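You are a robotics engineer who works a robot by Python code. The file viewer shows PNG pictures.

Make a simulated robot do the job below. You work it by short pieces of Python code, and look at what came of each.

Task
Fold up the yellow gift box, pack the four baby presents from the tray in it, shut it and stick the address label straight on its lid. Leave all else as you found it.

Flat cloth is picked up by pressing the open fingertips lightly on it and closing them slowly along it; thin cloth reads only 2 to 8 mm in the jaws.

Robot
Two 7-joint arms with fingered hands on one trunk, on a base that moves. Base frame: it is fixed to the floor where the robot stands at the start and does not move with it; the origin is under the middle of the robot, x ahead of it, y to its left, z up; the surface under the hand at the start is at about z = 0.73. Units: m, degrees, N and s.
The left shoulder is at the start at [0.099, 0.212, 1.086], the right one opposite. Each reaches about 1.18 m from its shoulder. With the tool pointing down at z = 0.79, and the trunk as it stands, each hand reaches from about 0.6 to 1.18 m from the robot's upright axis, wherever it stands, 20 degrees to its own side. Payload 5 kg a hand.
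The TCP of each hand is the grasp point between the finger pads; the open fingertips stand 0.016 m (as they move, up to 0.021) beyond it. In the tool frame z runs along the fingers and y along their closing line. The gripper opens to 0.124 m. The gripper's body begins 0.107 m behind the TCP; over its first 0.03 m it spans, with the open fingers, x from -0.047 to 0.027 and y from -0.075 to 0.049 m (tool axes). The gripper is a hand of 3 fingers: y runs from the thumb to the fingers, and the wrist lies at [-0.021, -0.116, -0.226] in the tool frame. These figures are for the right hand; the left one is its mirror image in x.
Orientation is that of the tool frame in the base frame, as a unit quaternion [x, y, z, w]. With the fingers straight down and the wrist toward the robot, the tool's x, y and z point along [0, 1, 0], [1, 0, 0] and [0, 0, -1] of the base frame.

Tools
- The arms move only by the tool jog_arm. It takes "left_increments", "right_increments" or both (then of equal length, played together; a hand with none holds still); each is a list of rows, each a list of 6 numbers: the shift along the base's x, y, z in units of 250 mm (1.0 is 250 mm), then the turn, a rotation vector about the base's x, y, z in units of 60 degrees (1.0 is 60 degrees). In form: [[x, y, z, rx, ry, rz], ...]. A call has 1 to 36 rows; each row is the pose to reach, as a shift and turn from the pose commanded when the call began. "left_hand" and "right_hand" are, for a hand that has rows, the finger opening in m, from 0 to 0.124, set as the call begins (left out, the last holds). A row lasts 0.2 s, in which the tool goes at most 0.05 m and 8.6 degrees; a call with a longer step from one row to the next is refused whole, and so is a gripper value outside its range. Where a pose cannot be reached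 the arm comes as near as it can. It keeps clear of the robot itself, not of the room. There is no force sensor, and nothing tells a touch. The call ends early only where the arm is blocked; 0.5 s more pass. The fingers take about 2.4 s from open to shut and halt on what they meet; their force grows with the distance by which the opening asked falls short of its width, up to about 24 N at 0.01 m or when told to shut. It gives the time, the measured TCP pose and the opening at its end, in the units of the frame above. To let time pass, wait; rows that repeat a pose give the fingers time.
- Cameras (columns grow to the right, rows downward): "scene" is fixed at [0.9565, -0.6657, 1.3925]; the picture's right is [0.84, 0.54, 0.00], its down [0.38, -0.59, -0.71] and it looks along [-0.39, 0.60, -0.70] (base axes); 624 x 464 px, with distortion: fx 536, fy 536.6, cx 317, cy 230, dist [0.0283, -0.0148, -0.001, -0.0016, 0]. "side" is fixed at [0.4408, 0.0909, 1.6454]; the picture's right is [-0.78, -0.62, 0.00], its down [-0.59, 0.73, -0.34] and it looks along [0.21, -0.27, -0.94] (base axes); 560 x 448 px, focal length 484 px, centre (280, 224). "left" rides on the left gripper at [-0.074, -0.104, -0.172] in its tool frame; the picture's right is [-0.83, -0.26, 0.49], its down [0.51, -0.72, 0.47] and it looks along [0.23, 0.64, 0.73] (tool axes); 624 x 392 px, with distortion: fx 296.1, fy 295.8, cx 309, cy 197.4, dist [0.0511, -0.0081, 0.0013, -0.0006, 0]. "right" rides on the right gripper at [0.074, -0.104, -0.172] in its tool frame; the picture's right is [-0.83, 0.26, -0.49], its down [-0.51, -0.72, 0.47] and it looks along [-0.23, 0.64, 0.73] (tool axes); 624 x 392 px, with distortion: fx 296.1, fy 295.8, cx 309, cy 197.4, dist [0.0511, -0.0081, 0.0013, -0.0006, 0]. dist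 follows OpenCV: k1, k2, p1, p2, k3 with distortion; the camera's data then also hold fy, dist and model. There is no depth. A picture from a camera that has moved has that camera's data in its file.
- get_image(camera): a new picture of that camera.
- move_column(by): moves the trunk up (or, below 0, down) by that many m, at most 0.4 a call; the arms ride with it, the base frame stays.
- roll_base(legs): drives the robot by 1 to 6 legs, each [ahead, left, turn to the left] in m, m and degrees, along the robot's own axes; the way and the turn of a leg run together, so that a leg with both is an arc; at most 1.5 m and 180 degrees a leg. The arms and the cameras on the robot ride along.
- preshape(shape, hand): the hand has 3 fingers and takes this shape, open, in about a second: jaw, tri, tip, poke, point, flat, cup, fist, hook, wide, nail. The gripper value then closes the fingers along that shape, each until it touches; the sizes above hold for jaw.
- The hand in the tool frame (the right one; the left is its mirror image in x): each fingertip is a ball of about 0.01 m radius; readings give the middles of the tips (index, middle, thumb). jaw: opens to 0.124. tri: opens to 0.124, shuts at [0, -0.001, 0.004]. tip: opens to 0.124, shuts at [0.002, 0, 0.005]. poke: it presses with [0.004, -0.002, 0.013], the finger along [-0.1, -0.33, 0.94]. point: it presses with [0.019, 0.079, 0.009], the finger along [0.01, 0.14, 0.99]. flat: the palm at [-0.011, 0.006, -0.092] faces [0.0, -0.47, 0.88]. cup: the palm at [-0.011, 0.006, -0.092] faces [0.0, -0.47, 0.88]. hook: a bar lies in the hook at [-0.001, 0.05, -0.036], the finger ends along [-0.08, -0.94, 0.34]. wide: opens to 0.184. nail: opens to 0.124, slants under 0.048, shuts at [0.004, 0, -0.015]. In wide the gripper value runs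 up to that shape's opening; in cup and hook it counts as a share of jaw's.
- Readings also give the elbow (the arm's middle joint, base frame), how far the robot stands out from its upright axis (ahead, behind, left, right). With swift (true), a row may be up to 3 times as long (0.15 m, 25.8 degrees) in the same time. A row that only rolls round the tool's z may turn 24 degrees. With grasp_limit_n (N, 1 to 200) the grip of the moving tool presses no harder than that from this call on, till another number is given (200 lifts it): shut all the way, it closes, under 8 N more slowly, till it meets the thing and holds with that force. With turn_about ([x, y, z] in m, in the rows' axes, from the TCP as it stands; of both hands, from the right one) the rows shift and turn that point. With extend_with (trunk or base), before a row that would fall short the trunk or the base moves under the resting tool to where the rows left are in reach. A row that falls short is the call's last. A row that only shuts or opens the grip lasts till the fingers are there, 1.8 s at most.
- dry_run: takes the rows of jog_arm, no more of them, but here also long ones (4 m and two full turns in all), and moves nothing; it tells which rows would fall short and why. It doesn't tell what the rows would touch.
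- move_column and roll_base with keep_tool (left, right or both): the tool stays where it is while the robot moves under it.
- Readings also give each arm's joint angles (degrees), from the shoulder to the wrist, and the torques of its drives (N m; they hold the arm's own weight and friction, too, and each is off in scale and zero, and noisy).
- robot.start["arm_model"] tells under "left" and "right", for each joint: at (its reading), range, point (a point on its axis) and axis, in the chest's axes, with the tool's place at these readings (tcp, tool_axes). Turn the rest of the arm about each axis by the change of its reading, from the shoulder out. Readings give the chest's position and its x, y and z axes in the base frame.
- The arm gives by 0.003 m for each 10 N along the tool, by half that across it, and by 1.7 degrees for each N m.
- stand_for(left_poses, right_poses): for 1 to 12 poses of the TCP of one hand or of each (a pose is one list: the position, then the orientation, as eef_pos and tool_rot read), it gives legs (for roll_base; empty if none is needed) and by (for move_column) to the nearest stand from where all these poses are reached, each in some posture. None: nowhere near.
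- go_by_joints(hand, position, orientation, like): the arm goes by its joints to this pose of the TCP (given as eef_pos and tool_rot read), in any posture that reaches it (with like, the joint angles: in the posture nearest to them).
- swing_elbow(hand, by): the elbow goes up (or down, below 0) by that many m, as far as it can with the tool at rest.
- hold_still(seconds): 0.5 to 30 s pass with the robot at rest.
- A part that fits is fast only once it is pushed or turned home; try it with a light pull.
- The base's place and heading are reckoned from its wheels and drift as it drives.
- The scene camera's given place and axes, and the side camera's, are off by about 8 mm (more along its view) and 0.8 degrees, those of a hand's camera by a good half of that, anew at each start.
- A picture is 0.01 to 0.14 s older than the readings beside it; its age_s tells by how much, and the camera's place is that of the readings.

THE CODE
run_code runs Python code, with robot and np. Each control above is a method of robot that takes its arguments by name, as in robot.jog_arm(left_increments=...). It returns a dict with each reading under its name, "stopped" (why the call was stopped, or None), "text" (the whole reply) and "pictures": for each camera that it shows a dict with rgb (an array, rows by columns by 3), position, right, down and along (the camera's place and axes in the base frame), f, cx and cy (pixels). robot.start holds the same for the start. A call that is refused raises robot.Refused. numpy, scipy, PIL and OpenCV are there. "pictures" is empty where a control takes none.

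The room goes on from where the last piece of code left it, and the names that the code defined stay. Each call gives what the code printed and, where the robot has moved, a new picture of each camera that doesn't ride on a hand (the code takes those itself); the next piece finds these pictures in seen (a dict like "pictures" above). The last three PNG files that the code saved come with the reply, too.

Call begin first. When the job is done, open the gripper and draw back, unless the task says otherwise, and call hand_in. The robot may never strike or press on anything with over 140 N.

Request:
begin()

```text
The code runs in /workdir/runs/start0.
time: 0.0
left_eef_pos: [0.6412, 0.0872, 0.947]
left_tool_rot: [0.707, 0.708, 0.001, 0.0]
left_finger_gap: 0.1239
left_shape: jaw
left_fingertips: [[-0.0087, 0.0709, 0.0043], [0.0158, 0.0724, 0.0045], [-0.0001, -0.0722, 0.0021]]
left_joint angles: [98.5, 35.6, -45.7, 131.2, 48.1, -115.2, 65.1]
left_joint torques: [34.23, 3.56, 17.46, 1.47, -0.66, 1.26, -0.09]
left_elbow: [0.4693, 0.4683, 0.9204]
right_eef_pos: [0.5424, -0.432, 0.9294]
right_tool_rot: [0.707, 0.707, 0.0, 0.001]
right_finger_gap: 0.1233
right_shape: jaw
right_fingertips: [[0.0092, 0.0719, 0.0034], [-0.0161, 0.0713, 0.0048], [-0.0004, -0.0717, 0.0023]]
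right_joint angles: [49.2, 127.7, -24.6, 135.9, 79.3, -29.8, 51.9]
right_joint torques: [10.53, 26.04, 13.69, -8.28, -0.49, 0.82, 0.33]
right_elbow: [0.0686, -0.5993, 1.3705]
trunk travel left (down, up): [-0.275, 0.288]
robot x, y, heading: [-0.0028, -0.0006, 0.1]
stands out: [0.737, 0.297, 0.562, 0.694]
chest position: [0.0827, -0.0004, 1.0987]
chest axes: [[0.8074, 0.0, -0.59], [0.0, 1.0, 0.0], [0.59, 0.0, 0.8074]]
at 0 s; pictures: scene, side
```

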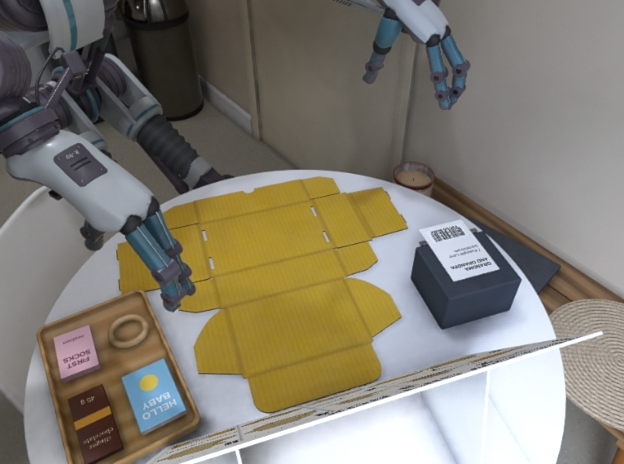

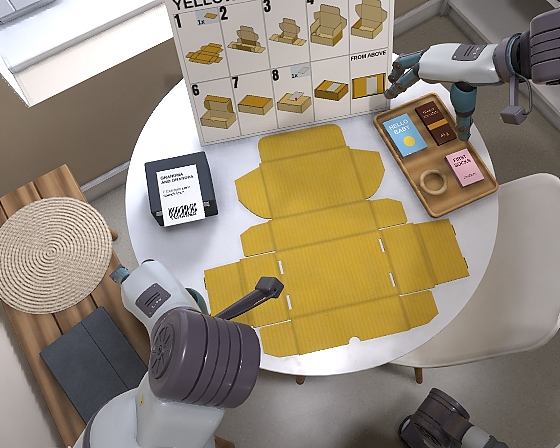

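```python
from PIL import Image
import cv2, json
print(robot.start.keys())
for k,v in robot.start.items():
    if k not in('pictures','text'): print(k, v)
P=robot.start['pictures']
for k,v in P.items():
    print(k,{a:b for a,b in v.items() if a!='rgb'})
def save(rgb,name,s=2,crop=None):
    a=rgb
    if crop: a=a[crop[1]:crop[3],crop[0]:crop[2]]
    Image.fromarray(a).resize((int(a.shape[1]*s),int(a.shape[0]*s)),Image.LANCZOS).save(name)
save(P['side']['rgb'],'side_instr.png',5,(160,0,400,150))
l=robot.get_image('left'); r=robot.get_image('right')
print(l.keys())
save(l['pictures']['left']['rgb'],'l.png');save(r['pictures']['right']['rgb'],'r.png')
```

```text
dict_keys(['stopped', 'text', 'time', 'left_eef_pos', 'left_tool_rot', 'left_finger_gap', 'left_shape', 'left_fingertips', 'left_joint angles', 'left_joint torques', 'left_elbow', 'right_eef_pos', 'right_tool_rot', 'right_finger_gap', 'right_shape', 'right_fingertips', 'right_joint angles', 'right_joint torques', 'right_elbow', 'trunk travel left (down, up)', 'robot x, y, heading', 'stands out', 'chest position', 'chest axes', 'pictures', 'arm_model'])
stopped None
time 0.0
left_eef_pos [0.6412, 0.0872, 0.947]
left_tool_rot [0.707, 0.708, 0.001, 0.0]
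left_finger_gap 0.1239
left_shape jaw
left_fingertips [[-0.0087, 0.0709, 0.0043], [0.0158, 0.0724, 0.0045], [-0.0001, -0.0722, 0.0021]]
left_joint angles [98.5, 35.6, -45.7, 131.2, 48.1, -115.2, 65.1]
left_joint torques [34.23, 3.56, 17.46, 1.47, -0.66, 1.26, -0.09]
left_elbow [0.4693, 0.4683, 0.9204]
right_eef_pos [0.5424, -0.432, 0.9294]
right_tool_rot [0.707, 0.707, 0.0, 0.001]
right_finger_gap 0.1233
right_shape jaw
right_fingertips [[0.0092, 0.0719, 0.0034], [-0.0161, 0.0713, 0.0048], [-0.0004, -0.0717, 0.0023]]
right_joint angles [49.2, 127.7, -24.6, 135.9, 79.3, -29.8, 51.9]
right_joint torques [10.53, 26.04, 13.69, -8.28, -0.49, 0.82, 0.33]
right_elbow [0.0686, -0.5993, 1.3705]
trunk travel left (down, up) [-0.275, 0.288]
robot x, y, heading [-0.0028, -0.0006, 0.1]
stands out [0.737, 0.297, 0.562, 0.694]
chest position [0.0827, -0.0004, 1.0987]
chest axes [[0.8074, 0.0, -0.59], [0.0, 1.0, 0.0], [0.59, 0.0, 0.8074]]
arm_model {'left': {'at': [98.46, 35.61, -45.66, 131.16, 48.1, -115.17, 65.11], 'range': [[-66.0, 170.0], [-23.0, 147.0], [-147.0, 147.0], [2.0, 144.0], [-164.0, 164.0], [-115.0, 115.0], [-172.0, 172.0]], 'point': [[0.02, 0.1279, 0.0], [0.02, 0.2117, 0.0], [0.1354, 0.2953, 0.0172], [0.4158, 0.4694, 0.0842], [0.4029, 0.3554, 0.1742], [0.3139, 0.1089, 0.3207], [0.3665, 0.1089, 0.3047]], 'axis': [[0.0, -1.0, 0.0], [-0.1471, 0.0, 0.9891], [-0.8041, -0.5823, -0.1196], [0.5077, -0.5682, -0.6476], [0.2965, 0.821, -0.4879], [-0.2629, -0.4209, -0.8682], [-0.9571, -0.0001, 0.2899]], 'slides': [False, False, False, False, False, False, False], 'tcp': [0.5404, 0.0875, 0.2069], 'tool_axes': [[-0.0001, 1.0, 0.0], [0.8075, 0.0001, 0.5899], [0.5899, 0.0, -0.8075]]}, 'right': {'at': [49.24, 127.72, -24.62, 135.94, 79.32, -29.83, 51.89], 'range': [[-66.0, 170.0], [-23.0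, 147.0], [-147.0, 147.0], [2.0, 144.0], [-164.0, 164.0], [-115.0, 115.0], [-172.0, 172.0]], 'point': [[0.02, -0.128, 0.0], [0.02, -0.2117, 0.0], [-0.0465, -0.3253, 0.0573], [-0.1714, -0.5993, 0.2081], [-0.0313, -0.5703, 0.2363], [0.2447, -0.4529, 0.2489], [0.2974, -0.4529, 0.233]], 'axis': [[0.0, -1.0, 0.0], [-0.6529, 0.0, -0.7574], [-0.4634, -0.791, 0.3995], [-0.2727, 0.5562, 0.785], [0.9193, 0.3912, 0.0422], [0.2282, -0.6174, 0.7528], [0.957, -0.0001, -0.2902]], 'slides': [False, False, False, False, False, False, False], 'tcp': [0.4712, -0.4315, 0.1351], 'tool_axes': [[0.0002, 1.0, 0.0002], [0.8077, -0.0003, 0.5896], [0.5896, 0.0001, -0.8077]]}}
scene {'position': array([ 0.9565, -0.6657,  1.3925]), 'right': array([0.8419, 0.5396, 0.    ]), 'down': array([ 0.3779, -0.5896, -0.7138]), 'along': array([-0.3852,  0.601 , -0.7003]), 'f': 536.0, 'cx': 317.0, 'cy': 230.0, 'fy': 536.6, 'dist': array([ 0.0283, -0.0148, -0.001 , -0.0016,  0.    ]), 'model': 'radial', 'age_s': 0.088}
right {'position': array([ 0.4399, -0.3583,  1.0991]), 'right': array([ 0.2624, -0.8295,  0.4929]), 'down': array([-0.7223, -0.5076, -0.4696]), 'along': array([ 0.6398, -0.2329, -0.7325]), 'f': 296.1, 'cx': 309.0, 'cy': 197.4, 'fy': 295.8, 'dist': array([ 0.0511, -0.0081,  0.0013, -0.0006,  0.    ]), 'model': 'radial', 'age_s': 0.121}
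left {'position': array([0.5355, 0.0158, 1.1191]), 'right': array([-0.2614, -0.8297, -0.4933]), 'down': array([-0.7212,  0.5075, -0.4716]), 'along': array([ 0.6416,  0.2325, -0.7309]), 'f': 296.1, 'cx': 309.0, 'cy': 197.4, 'fy': 295.8, 'dist': array([ 0.0511, -0.0081,  0.0013, -0.0006,  0.    ]), 'model': 'radial', 'age_s': 0.107}
side {'position': array([0.4408, 0.0909, 1.6454]), 'right': array([-0.7815, -0.6239,  0.    ]), 'down': array([-0.586 ,  0.7341, -0.3432]), 'along': array([ 0.2141, -0.2682, -0.9393]), 'f': 483.7, 'cx': 280.0, 'cy': 224.0, 'age_s': 0.102}
Traceback (most recent call last):
  File "code1", line 15, in <module>
    l=robot.get_image('left'); r=robot.get_image('right')
TypeError: Robot.__getattr__.<locals>.call() takes 0 positional arguments but 1 was given
at 0 s; pictures: side_instr.png
```

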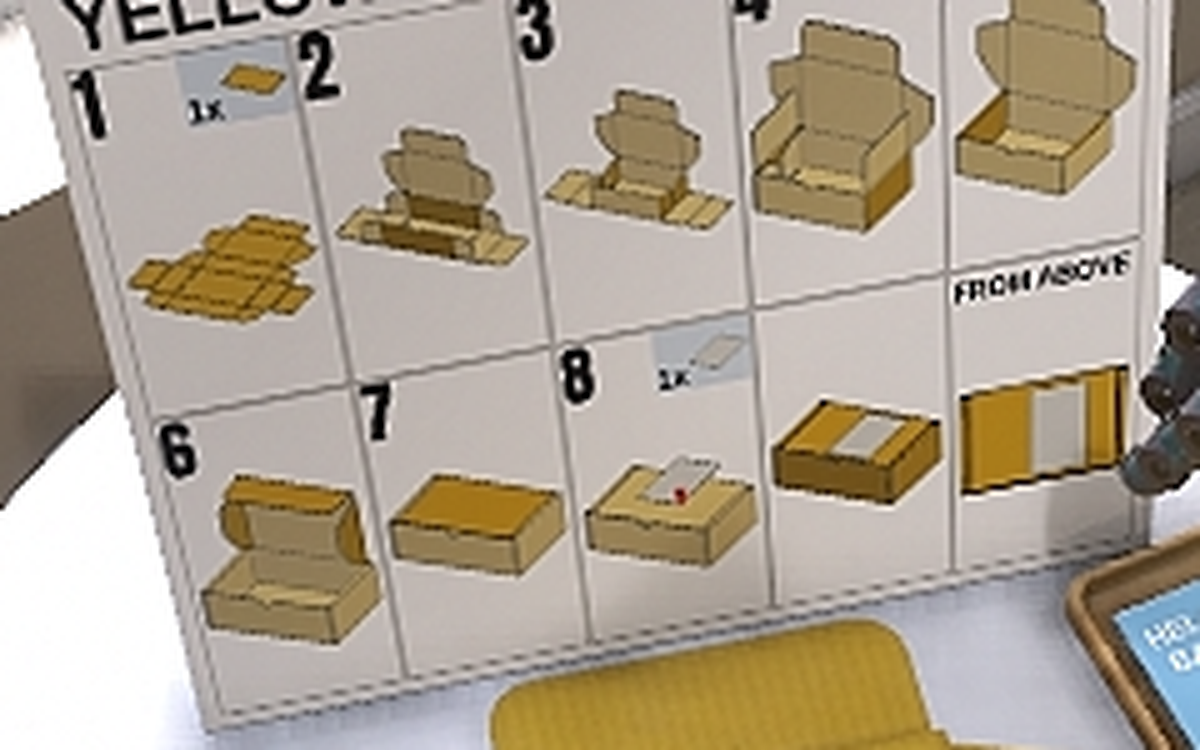

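```python
save(P['left']['rgb'],'l.png');save(P['right']['rgb'],'r.png')
save(P['side']['rgb'],'side.png',3,(120,80,520,400))
print(robot.start['text'])
```

```text
time: 0.0
left_eef_pos: [0.6412, 0.0872, 0.947]
left_tool_rot: [0.707, 0.708, 0.001, 0.0]
left_finger_gap: 0.1239
left_shape: jaw
left_fingertips: [[-0.0087, 0.0709, 0.0043], [0.0158, 0.0724, 0.0045], [-0.0001, -0.0722, 0.0021]]
left_joint angles: [98.5, 35.6, -45.7, 131.2, 48.1, -115.2, 65.1]
left_joint torques: [34.23, 3.56, 17.46, 1.47, -0.66, 1.26, -0.09]
left_elbow: [0.4693, 0.4683, 0.9204]
right_eef_pos: [0.5424, -0.432, 0.9294]
right_tool_rot: [0.707, 0.707, 0.0, 0.001]
right_finger_gap: 0.1233
right_shape: jaw
right_fingertips: [[0.0092, 0.0719, 0.0034], [-0.0161, 0.0713, 0.0048], [-0.0004, -0.0717, 0.0023]]
right_joint angles: [49.2, 127.7, -24.6, 135.9, 79.3, -29.8, 51.9]
right_joint torques: [10.53, 26.04, 13.69, -8.28, -0.49, 0.82, 0.33]
right_elbow: [0.0686, -0.5993, 1.3705]
trunk travel left (down, up): [-0.275, 0.288]
robot x, y, heading: [-0.0028, -0.0006, 0.1]
stands out: [0.737, 0.297, 0.562, 0.694]
chest position: [0.0827, -0.0004, 1.0987]
chest axes: [[0.8074, 0.0, -0.59], [0.0, 1.0, 0.0], [0.59, 0.0, 0.8074]]
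at 0 s; pictures: l.png, r.png, side.png
```

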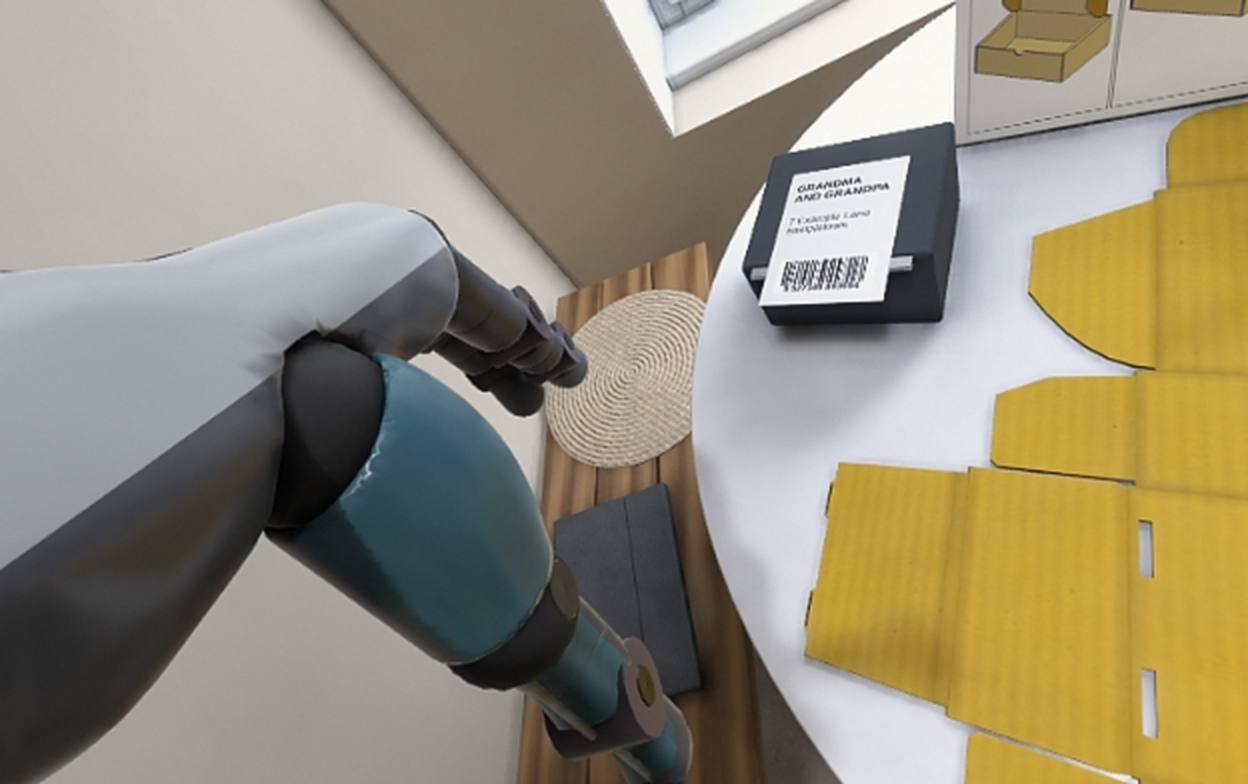

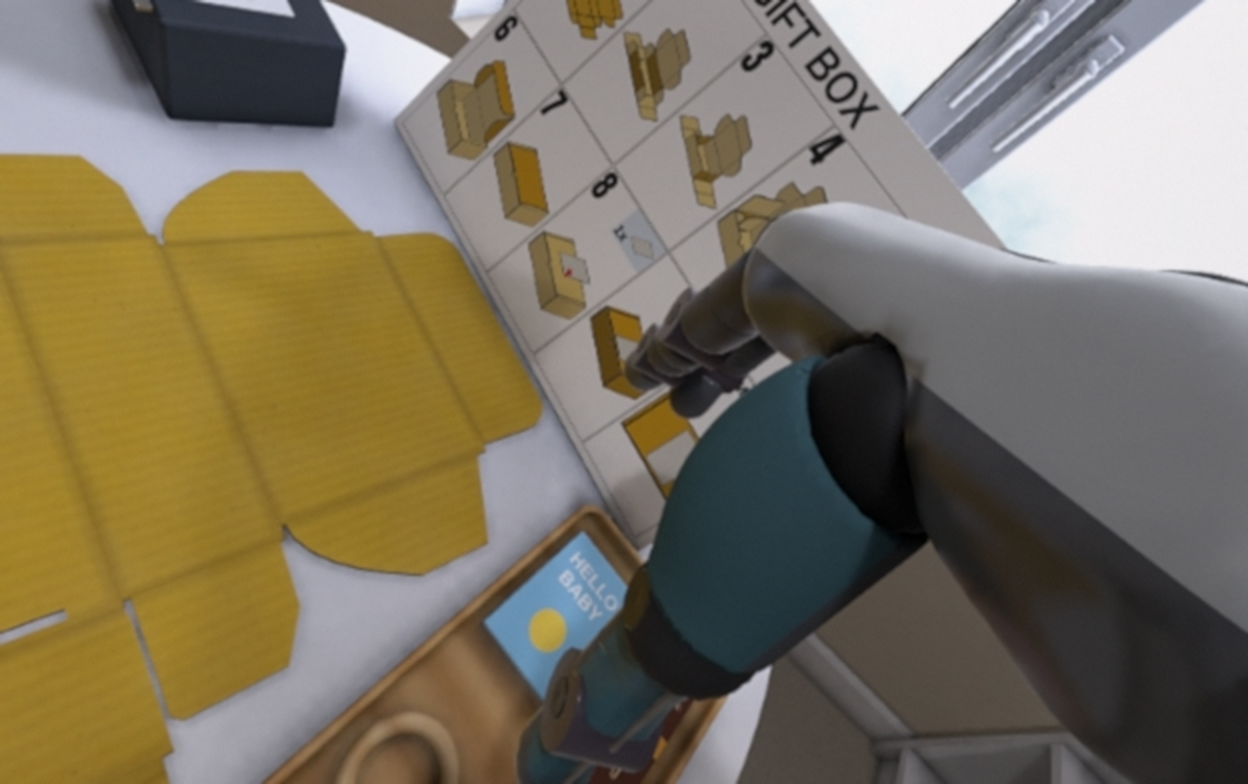

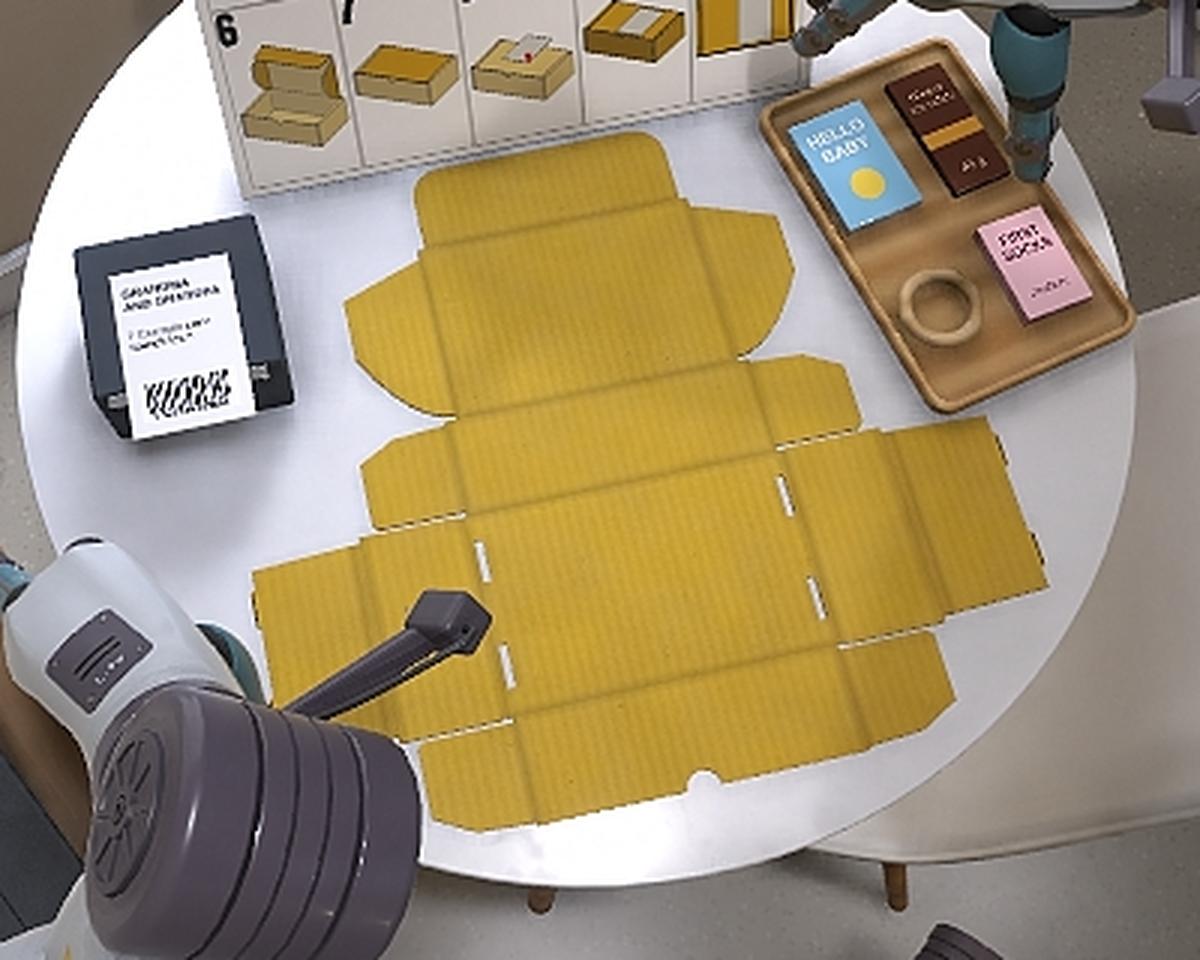

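```python
from scipy.spatial.transform import Rotation as Rot
from PIL import ImageDraw
np.set_printoptions(precision=4,suppress=True,linewidth=160)
def camK(c):
    return np.array([[c['f'],0,c['cx']],[0,c.get('fy',c['f']),c['cy']],[0,0,1.]]), np.array(c.get('dist',np.zeros(5)),float)
def camR(c):
    M=np.array([c['right'],c['down'],c['along']],float)
    u,_,vt=np.linalg.svd(M); return u@vt
def proj(c,X):
    X=np.atleast_2d(np.array(X,float))
    K,d=camK(c); Y=(X-c['position'])@camR(c).T
    x=Y[:,0]/Y[:,2]; y=Y[:,1]/Y[:,2]; r2=x*x+y*y
    rad=1+d[0]*r2+d[1]*r2**2+d[4]*r2**3
    xd=x*rad+2*d[2]*x*y+d[3]*(r2+2*x*x); yd=y*rad+d[2]*(r2+2*y*y)+2*d[3]*x*y
    uv=np.stack([K[0,0]*xd+K[0,2],K[1,1]*yd+K[1,2]],1)
    uv[(Y[:,2]<=0.005)|(r2>3.5)]=-1e4
    return uv
def ray(c,uv):
    uv=np.atleast_2d(np.array(uv,float)); K,d=camK(c)
    n=cv2.undistortPoints(uv.reshape(-1,1,2),K,d).reshape(-1,2)
    D=np.c_[n,np.ones(len(n))]@camR(c)
    return D/np.linalg.norm(D,axis=1,keepdims=True)
def onz(c,uv,z):
    D=ray(c,uv); t=(z-c['position'][2])/D[:,2]
    return c['position']+D*t[:,None]
def tri(obs):
    A=np.zeros((3,3));b=np.zeros(3)
    L=[]
    for c,uv in obs:
        d=ray(c,uv)[0]; M=np.eye(3)-np.outer(d,d); A+=M;b+=M@c['position'];L.append((M,c['position']))
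    X=np.linalg.solve(A,b)
    return X,[float(np.linalg.norm(M@(X-p))) for M,p in L]
def ortho(c,z,xr=(0.2,1.0),yr=(-0.65,0.25),res=0.001,grid=0.05):
    xs=np.arange(xr[1],xr[0],-res); ys=np.arange(yr[1],yr[0],-res)
    Xg,Yg=np.meshgrid(xs,ys,indexing='ij')
    uv=proj(c,np.c_[Xg.ravel(),Yg.ravel(),np.full(Xg.size,z)]).astype(np.float32)
    im=cv2.remap(c['rgb'],uv[:,0].reshape(Xg.shape),uv[:,1].reshape(Xg.shape),cv2.INTER_CUBIC)
    I=Image.fromarray(im); dr=ImageDraw.Draw(I,'RGBA')
    if grid:
        for x in np.arange(np.ceil(xr[0]/grid)*grid,xr[1],grid):
            r=(xr[1]-x)/res; dr.line([(0,r),(I.width,r)],fill=(0,0,255,70)); dr.text((2,r),'%.2f'%x,fill=(255,0,0,255))
        for y in np.arange(np.ceil(yr[0]/grid)*grid,yr[1],grid):
            r=(yr[1]-y)/res; dr.line([(r,0),(r,I.height)],fill=(0,0,255,70)); dr.text((r,2),'%.2f'%y,fill=(255,0,0,255))
    return I
ortho(P['side'],0.73).save('o1.png'); ortho(P['scene'],0.73).save('o2.png'); save(P['scene']['rgb'],'scene.png',3,(0,140,624,464))
```

```text
at 0 s; pictures: o1.png, o2.png, scene.png
```

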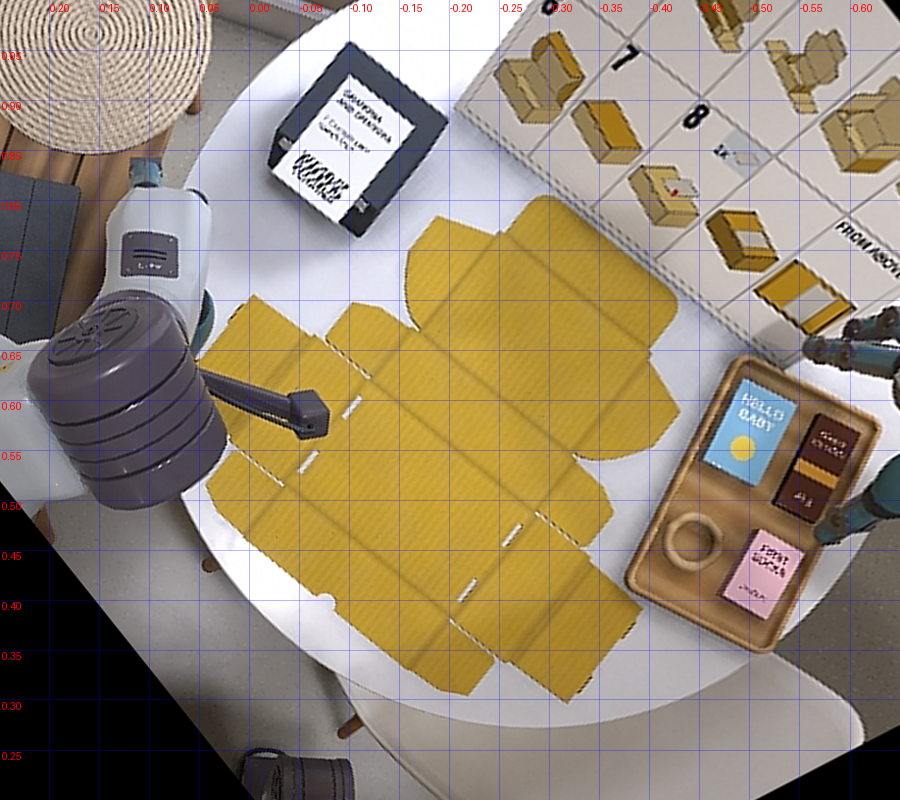

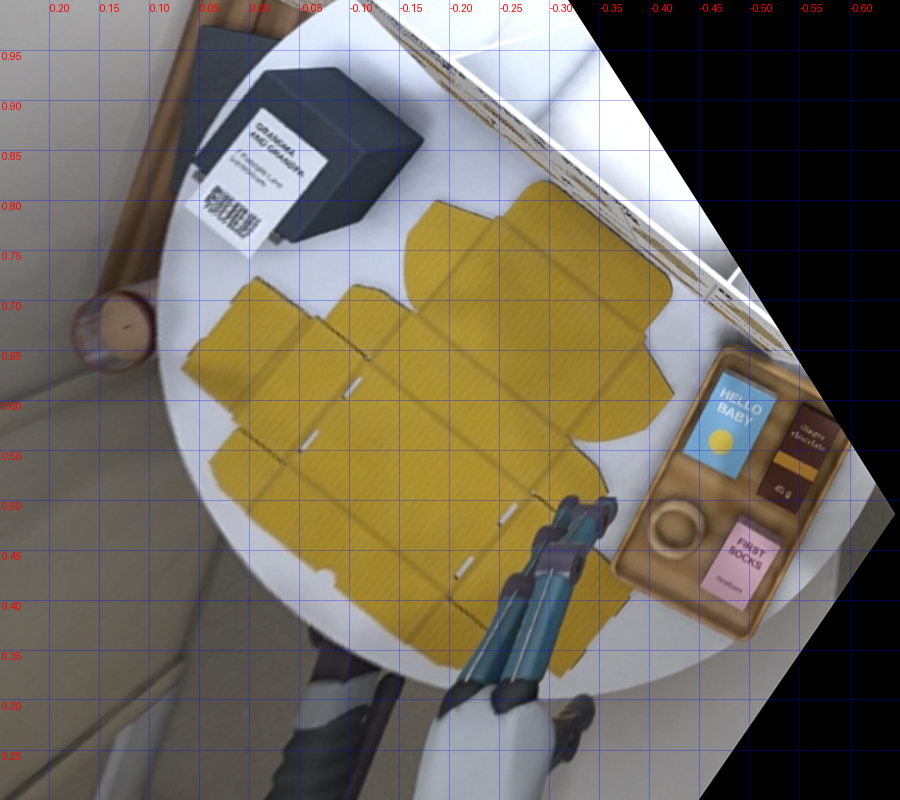

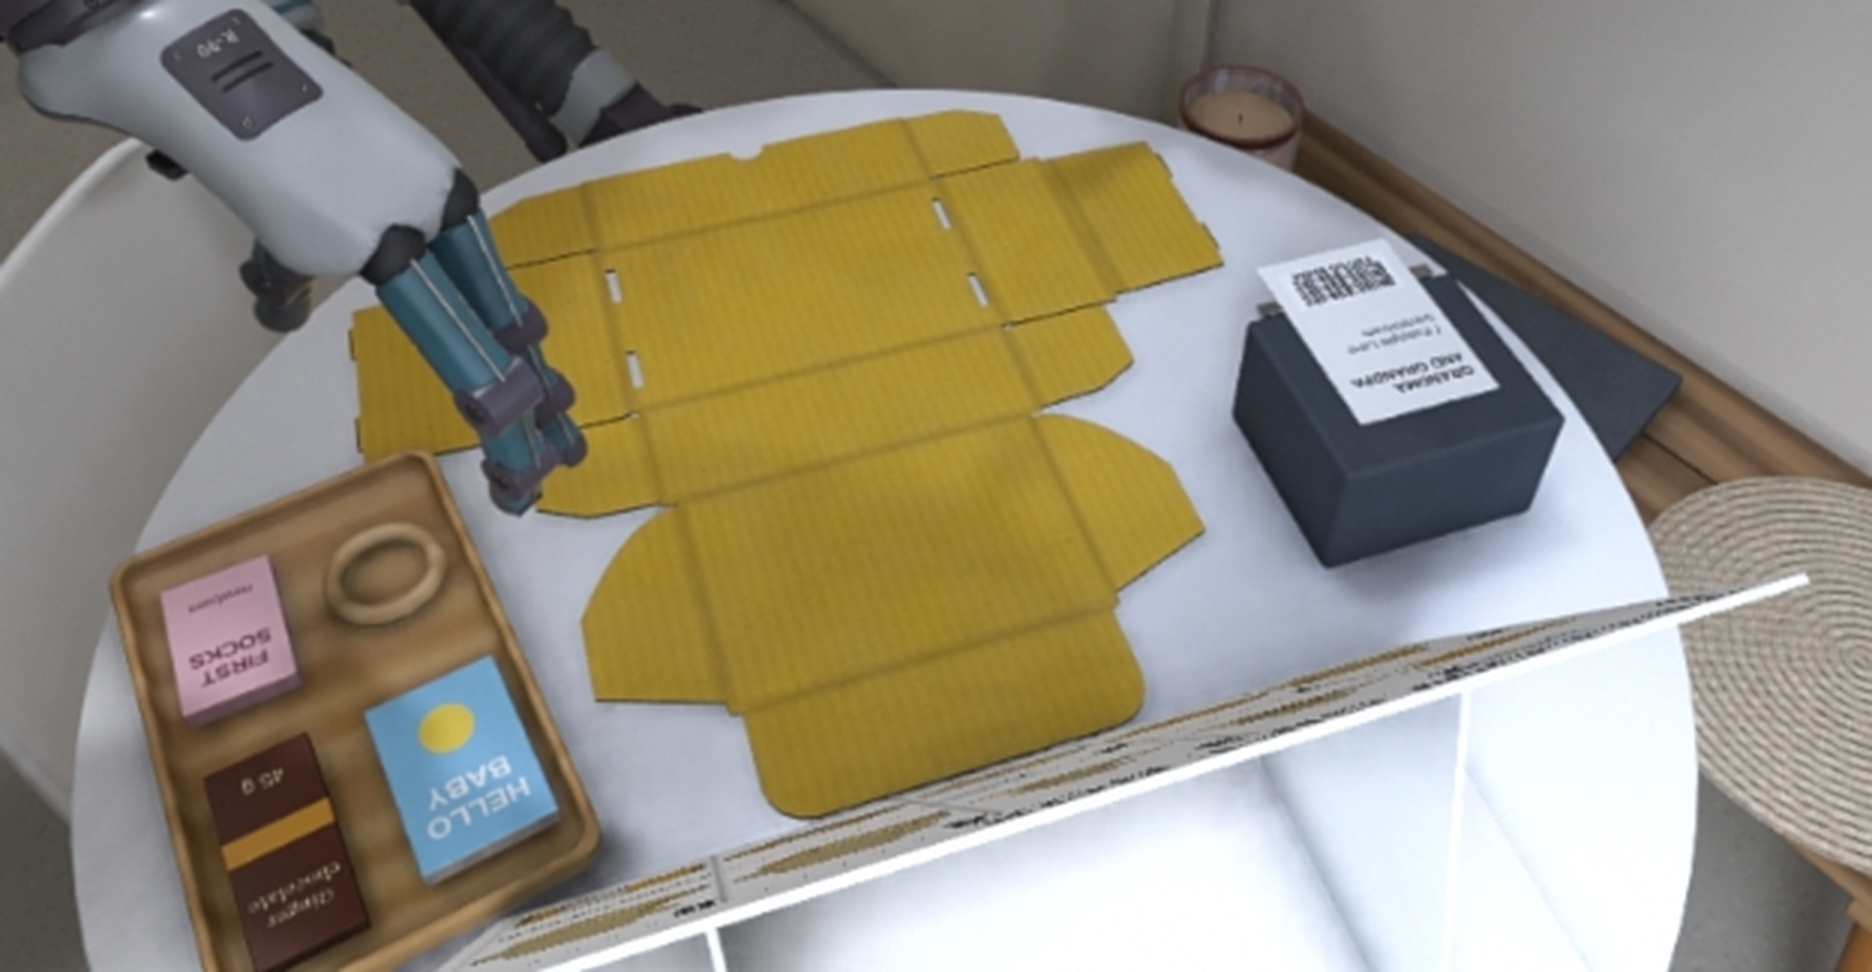

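```python
c=P['scene']
for uv in [(200,97),(255,138),(330,165),(400,185),(165,115),(190,115),(228,180),(205,185)]:
    print(uv,onz(c,uv,0.0)[0])
c=P['side']
for uv in [(300,383),(418,381),(430,400),(410,435),(10,260),(0,330),(80,447),(230,440)]:
    print('side',uv,onz(c,uv,0.0)[0],onz(c,uv,0.45)[0])
a=ortho(P['scene'],0.0,(-1.5,1.2),(-1.2,1.5),0.003,0.25); a.save('o1.png')
a=ortho(P['side'],0.0,(-1.5,1.2),(-1.2,1.5),0.003,0.25); a.save('o2.png')
print([m for m in dir(robot) if not m.startswith('_')])
```

```text
(200, 97) [-0.8003  1.0059  0.    ]
(255, 138) [-0.3609  0.8747  0.    ]
(330, 165) [0.0254 0.8891 0.    ]
(400, 185) [0.3336 0.9299 0.    ]
(165, 115) [-0.8301  0.7937  0.    ]
(190, 115) [-0.7318  0.8577  0.    ]
(228, 180) [-0.2732  0.5784  0.    ]
(205, 185) [-0.3309  0.5034  0.    ]
side (300, 383) [0.4239 0.0085 0.    ] [0.4285 0.031  0.45  ]
side (418, 381) [ 0.129  -0.2347  0.    ] [ 0.2143 -0.1457  0.45  ]
side (430, 400) [ 0.0674 -0.21    0.    ] [ 0.1695 -0.1277  0.45  ]
side (410, 435) [ 0.0607 -0.0839  0.    ] [ 0.1647 -0.0361  0.45  ]
side (10, 260) [1.4755 0.3206 0.    ] [1.1925 0.2578 0.45  ]
side (0, 330) [1.3135 0.5026 0.    ] [1.0748 0.39   0.45  ]
side (80, 447) [0.8412 0.5829 0.    ] [0.7317 0.4484 0.45  ]
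side (230, 440) [0.4908 0.2778 0.    ] [0.4771 0.2267 0.45  ]
['Refused', 'start']
at 0 s; pictures: o1.png, o2.png
```

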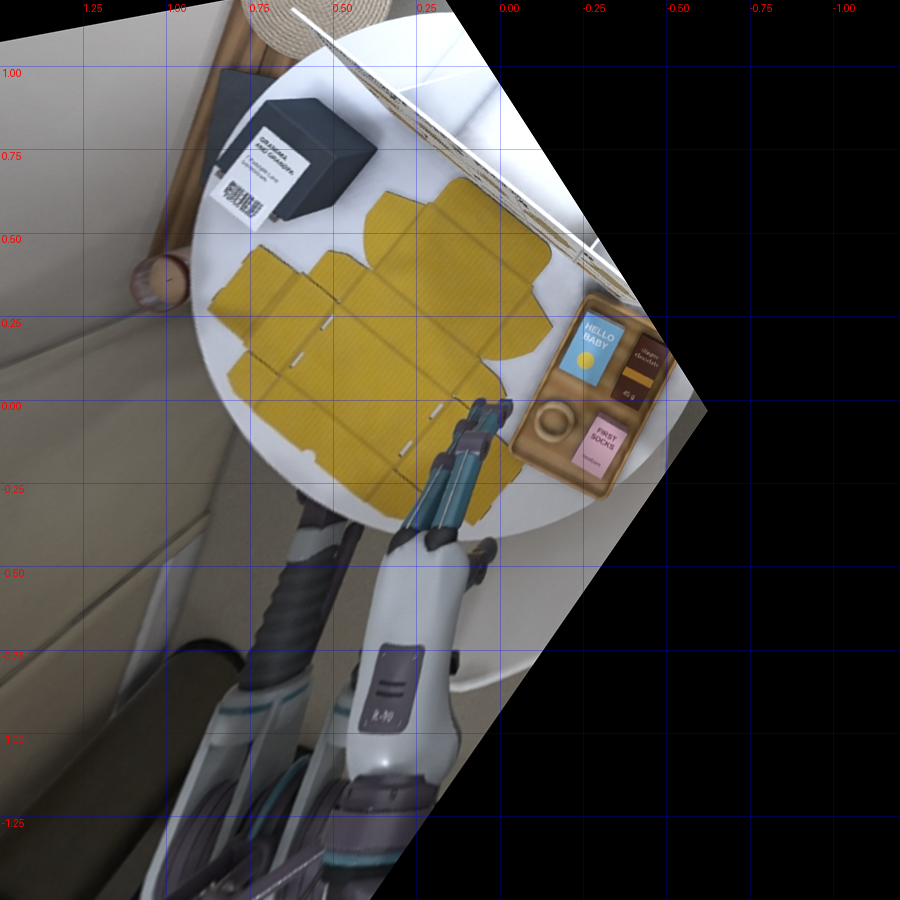

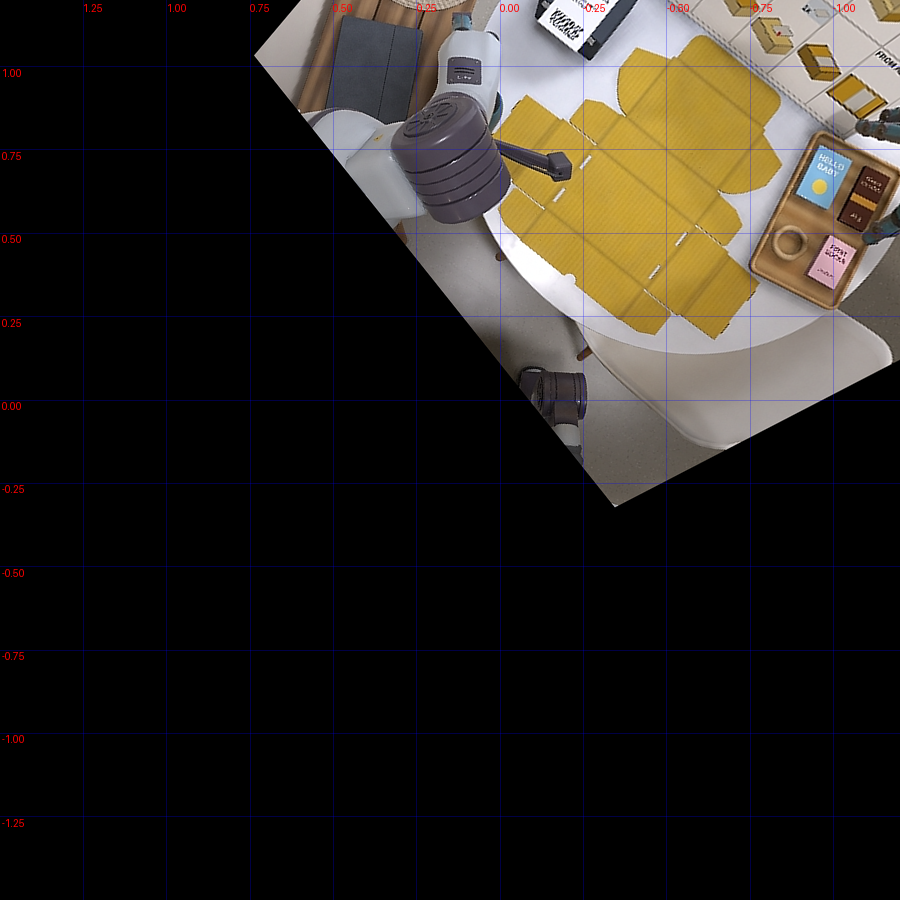

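```python
AM=robot.start['arm_model']
S=robot.start
def upd(r):
    global S
    if 'left_eef_pos' in r: S=r
    return r
def chest(s=None):
    s=s or S
    return np.array(s['chest position']), np.array(s['chest axes']).T
def fk(h,q,s=None,full=False):
    m=AM[h]; R=np.eye(3); t=np.zeros(3); pts=[];axs=[]
    for i in range(7):
        a=np.array(m['axis'][i]);a/=np.linalg.norm(a);p=np.array(m['point'][i])
        pts.append(R@p+t);axs.append(R@a)
        Ri=Rot.from_rotvec(a*np.radians(q[i]-m['at'][i])).as_matrix()
        t=R@(p-Ri@p)+t; R=R@Ri
    cp,cR=chest(s) if not isinstance(s,tuple) else s
    pos=cp+cR@(R@np.array(m['tcp'])+t); Rt=cR@R@np.array(m['tool_axes']).T
    if full: return pos,Rt,cp+np.array(pts)@cR.T,np.array(axs)@cR.T
    return pos,Rt
for h in('left','right'):
    p,R,pts,axs=fk(h,S[h+'_joint angles'],full=True)
    print(h,p,Rot.from_matrix(R).as_quat());print(pts)
r=robot.dry_run(left_increments=[[0,0,0.4,0,0,0]]); print(r['text'])
r=robot.stand_for(left_poses=[[0.55,-0.08,0.75]+list((Rot.from_euler('z',-39,degrees=True)*Rot.from_quat([.707,.707,0,0])).as_quat())],right_poses=[[0.45,-0.25,0.75]+list((Rot.from_euler('z',-39,degrees=True)*Rot.from_quat([.707,.707,0,0])).as_quat())]); print(r)
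```

```text
left [0.6408 0.087  0.947 ] [ 0.7074  0.7068  0.0005 -0.0002]
[[0.0988 0.1275 1.0869]
 [0.0988 0.2113 1.0869]
 [0.2022 0.2949 1.0328]
 [0.4683 0.4689 0.9216]
 [0.5108 0.3548 1.0018]
 [0.525  0.1082 1.1725]
 [0.558  0.1083 1.1286]]
right [ 0.5432 -0.432   0.9297] [ 0.7072  0.707   0.0001 -0.0002]
[[ 0.0988 -0.1284  1.0869]
 [ 0.0988 -0.2121  1.0869]
 [ 0.079  -0.3257  1.1724]
 [ 0.0673 -0.5998  1.3677]
 [ 0.1971 -0.5708  1.3079]
 [ 0.4274 -0.4535  1.1552]
 [ 0.4606 -0.4534  1.1113]]
every row is in reach
left fingertips at the last pose, as now bent (base frame): [[0.712, 0.079, 1.042], [0.713, 0.104, 1.041], [0.569, 0.088, 1.044]]
{'stopped': None, 'text': 'legs: []\nby: 0.2', 'legs': [], 'by': 0.2, 'pictures': {}}
at 0 s; pictures: scene, side
```

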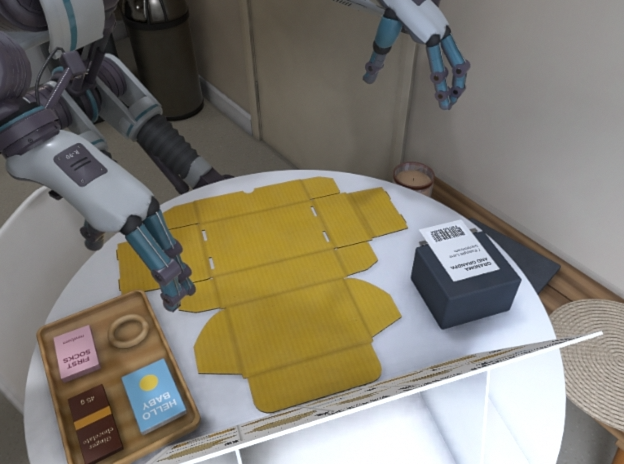

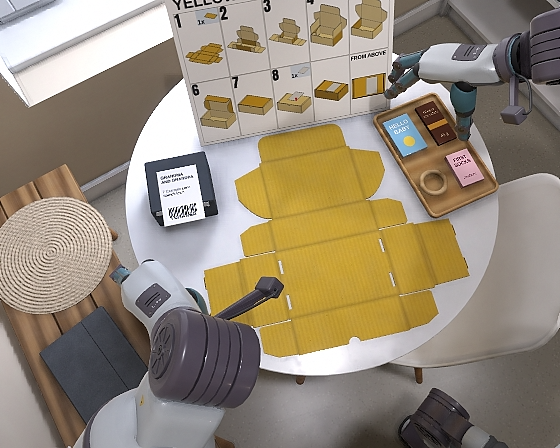

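```python
from scipy.spatial.transform import Slerp
def meas(h): return np.array(S[h+'_eef_pos']),Rot.from_quat(S[h+'_tool_rot'])
CMD={}
def sync(*hs):
    for h in (hs or ('left','right')): CMD[h]=meas(h)
sync()
def status(hs=('left','right')):
    for h in hs:
        p,R=meas(h)
        print(h,'p',p,'err mm',np.round((p-CMD[h][0])*1000,1),'rot err',np.round(np.degrees((R*CMD[h][1].inv()).as_rotvec()),1),'gap',S[h+'_finger_gap'],S[h+'_shape'],'q',S[h+'_joint angles'],'elb',S[h+'_elbow'])
def path(h,wps,v,w):
    out=[];p0,R0=CMD[h]
    for wp in wps:
        p1=np.array(wp[0],float) if wp[0] is not None else p0
        R1=wp[1] if len(wp)>1 and wp[1] is not None else R0
        n=max(1,int(np.ceil(max(np.linalg.norm(p1-p0)/v,np.degrees((R1*R0.inv()).magnitude())/w)-1e-9)))
        out.append((p0,R0,p1,R1,n)); p0,R0=p1,R1
    return out
def mkrows(L=None,R=None,v=0.03,w=7.0):
    W={h:x for h,x in(('left',L),('right',R)) if x is not None}
    segs={h:path(h,W[h],v,w) for h in W}
    ns=max(len(s) for s in segs.values())
    poses={h:[] for h in W}
    for i in range(ns):
        n=max(s[i][4] for s in segs.values() if i<len(s))
        for h,s in segs.items():
            if i<len(s): p0,R0,p1,R1,_=s[i]
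            else: p0=p1=s[-1][2];R0=R1=s[-1][3]
            rv=(R1*R0.inv()).as_rotvec()
            for k in range(1,n+1):
                poses[h].append((p0+(p1-p0)*k/n,Rot.from_rotvec(rv*k/n)*R0))
    return poses
def torows(h,ps):
    p0,R0=CMD[h]
    return [[float(x) for x in np.r_[(p-p0)/0.25,np.degrees((R*R0.inv()).as_rotvec())/60]] for p,R in ps]
LAST=None
def move(L=None,R=None,v=0.03,w=7.0,lg=None,rg=None,hold=0,quiet=False,**kw):
    global LAST
    if L is None and lg is not None: L=[(None,)]
    if R is None and rg is not None: R=[(None,)]
    poses=mkrows(L,R,v,w)
    for h in poses: poses[h]+= [poses[h][-1]]*hold
    N=len(next(iter(poses.values()))); i=0
    while i<N:
        n=min(36,N-i)
        for h in poses:
            while n>1 and max(np.degrees((Rr*CMD[h][1].inv()).magnitude()) for _,Rr in poses[h][i:i+n])>170: n-=1
        a=dict(kw)
        for h in poses: a[h+'_increments']=torows(h,poses[h][i:i+n])
        if i==0:
            if lg is not None: a['left_hand']=lg
            if rg is not None: a['right_hand']=rg
        r=upd(robot.jog_arm(**a)); LAST=r
        for h in poses: CMD[h]=poses[h][i+n-1]
        if r['stopped'] or 'short' in r['text']:
            print('STOPPED:',r['stopped']); print('\n'.join(l for l in r['text'].split('\n') if not any(l.startswith(k) for k in ('left_','right_','chest','stands','trunk','robot x'))))
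            status(list(poses)); sync(*poses)
            return False
        i+=n
    if not quiet: status(list(poses))
    return True
def pic(cam):
    r=robot.get_image(camera=cam); return r['pictures'][cam]
r=upd(robot.move_column(by=0.15)); print(r['text']); sync()
```

```text
time: 2.4
left_eef_pos: [0.6414, 0.088, 1.0954]
left_tool_rot: [0.707, 0.708, -0.001, 0.0]
left_finger_gap: 0.1239
left_shape: jaw
left_fingertips: [[-0.0087, 0.0709, 0.0043], [0.0158, 0.0724, 0.0045], [-0.0001, -0.0722, 0.0021]]
left_joint angles: [89.2, 33.9, -43.8, 127.5, 46.1, -114.7, 61.3]
left_joint torques: [35.94, 3.9, 17.93, 1.95, -0.41, 1.23, -0.06]
left_elbow: [0.4455, 0.4594, 1.0587]
right_eef_pos: [0.5429, -0.4305, 1.0779]
right_tool_rot: [0.707, 0.707, 0.001, 0.001]
right_finger_gap: 0.1239
right_shape: jaw
right_fingertips: [[0.0092, 0.0719, 0.0034], [-0.0161, 0.0713, 0.0048], [-0.0004, -0.0717, 0.0023]]
right_joint angles: [45.5, 114.4, -20.6, 133.1, 79.0, -44.4, 47.4]
right_joint torques: [13.33, 28.99, 16.33, -5.25, -0.6, 0.89, 0.31]
right_elbow: [0.0501, -0.653, 1.4179]
trunk travel left (down, up): [-0.425, 0.138]
robot x, y, heading: [-0.0028, -0.0006, 0.1]
stands out: [0.737, 0.261, 0.55, 0.747]
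chest position: [0.0562, 0.0001, 1.2417]
chest axes: [[0.8846, 0.0001, -0.4663], [0.0, 1.0, 0.0001], [0.4663, -0.0001, 0.8846]]
at 2 s; pictures: scene, side
```

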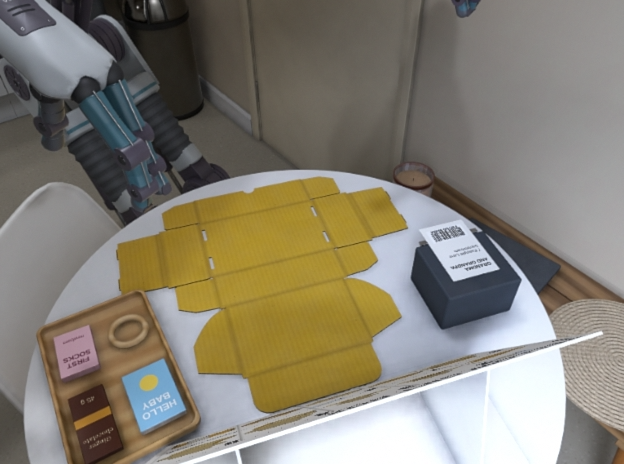

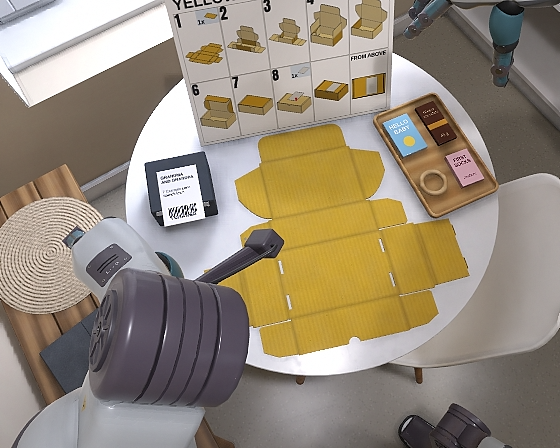

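```python
REF={'scene':seen['scene'],'side':seen['side']}
from scipy.optimize import least_squares
CT={'left':(np.array([-0.074,-0.104,-0.172]),np.array([[-0.83,-0.26,0.49],[0.51,-0.72,0.47],[0.23,0.64,0.73]])),
    'right':(np.array([0.074,-0.104,-0.172]),np.array([[-0.83,0.26,-0.49],[-0.51,-0.72,0.47],[-0.23,0.64,0.73]]))}
for h in CT:
    c=P[h]; p=np.array(robot.start[h+'_eef_pos']);R=Rot.from_quat(robot.start[h+'_tool_rot']).as_matrix()
    CT[h]=(R.T@(c['position']-p),camR(c)@R); print(CT[h])
def aim(h,cpos,target,roll=0):
    cpos=np.array(cpos,float);a=np.array(target)-cpos;a/=np.linalg.norm(a)
    r=np.cross(a,[0,0,1]);r/=np.linalg.norm(r);d=np.cross(a,r)
    Rc=Rot.from_rotvec(a*np.radians(roll)).as_matrix()@np.array([r,d,a]).T
    Rt=Rc@CT[h][1]
    return cpos-Rt@CT[h][0],Rot.from_matrix(Rt)
def ik(h,p,R,q0=None,s=None,wreg=0.0003):
    q0=np.array(q0 if q0 is not None else S[h+'_joint angles'],float); rg=np.array(AM[h]['range'])
    q0=np.clip(q0,rg[:,0]+1.01,rg[:,1]-1.01)
    Rm=R.as_matrix()
    def f(q):
        pp,RR=fk(h,q,s); return np.r_[(pp-p)*10,Rot.from_matrix(RR@Rm.T).as_rotvec()*3,(q-q0)*wreg]
    o=least_squares(f,q0,bounds=(rg[:,0]+1,rg[:,1]-1))
    return o.x,np.linalg.norm(o.fun[:3])/10,np.degrees(np.linalg.norm(o.fun[3:6])/3)
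p,R=aim('left',[0.55,-0.13,1.05],[0.80,-0.40,0.86])
print(p,R.as_matrix(),ik('left',p,R))
def dry(L=None,R=None,v=0.045,w=8):
    poses=mkrows(L,R,v,w); a={h+'_increments':torows(h,poses[h]) for h in poses}
    r=robot.dry_run(**a); print(r['text']); return r
dry(L=[(p,R)]);
```

```text
(array([-0.071 , -0.1056, -0.1723]), array([[-0.83  , -0.2632,  0.4917],
       [ 0.5079, -0.7211,  0.4713],
       [ 0.2306,  0.6409,  0.7322]]))
(array([ 0.0735, -0.1023, -0.1699]), array([[-0.8302,  0.2631, -0.4914],
       [-0.5069, -0.723 ,  0.4693],
       [-0.2318,  0.6387,  0.7337]]))
[ 0.6655 -0.2519  0.917 ] [[ 0.5899  0.8048 -0.0657]
 [ 0.5846 -0.4818 -0.6528]
 [-0.557   0.3467 -0.7547]] (array([ 65.7095,  15.6259, -51.411 , 105.6008,  43.3341, -47.6344,  36.293 ]), np.float64(1.1233084179535313e-05), np.float64(0.0035585847145508964))
every row is in reach
left fingertips at the last pose, as now bent (base frame): [[0.717, -0.294, 0.945], [0.732, -0.281, 0.93], [0.607, -0.219, 0.891]]
at 2 s; pictures: scene, side
```

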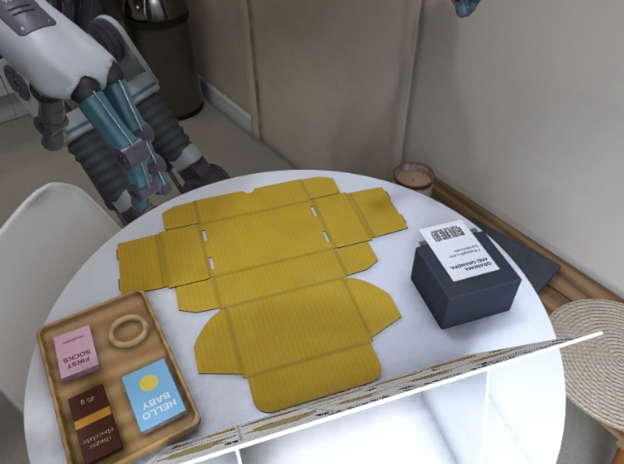

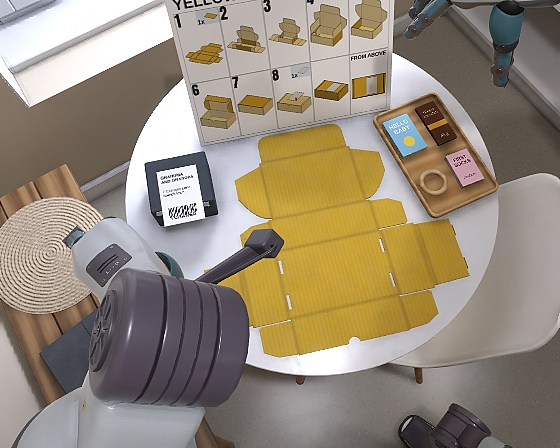

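```python
p,R=aim('left',[0.55,-0.17,1.06],[0.86,-0.27,0.88])
print(p, p+R.apply([0,0.08,0.015]))
move(L=[(p,R)])
c=pic('left'); save(c['rgb'],'l.png',3)
```

```text
[ 0.7068 -0.2185  0.9223] [ 0.7861 -0.2297  0.9365]
left p [ 0.7073 -0.2205  0.9209] err mm [ 0.5 -2.  -1.4] rot err [ 0.5  0.2 -0.2] gap 0.1239 jaw q [72.0, 18.3, -62.5, 111.4, 7.4, -61.5, 82.3] elb [0.4077, 0.3329, 0.9065]
at 5 s; pictures: scene, side, l.png
```

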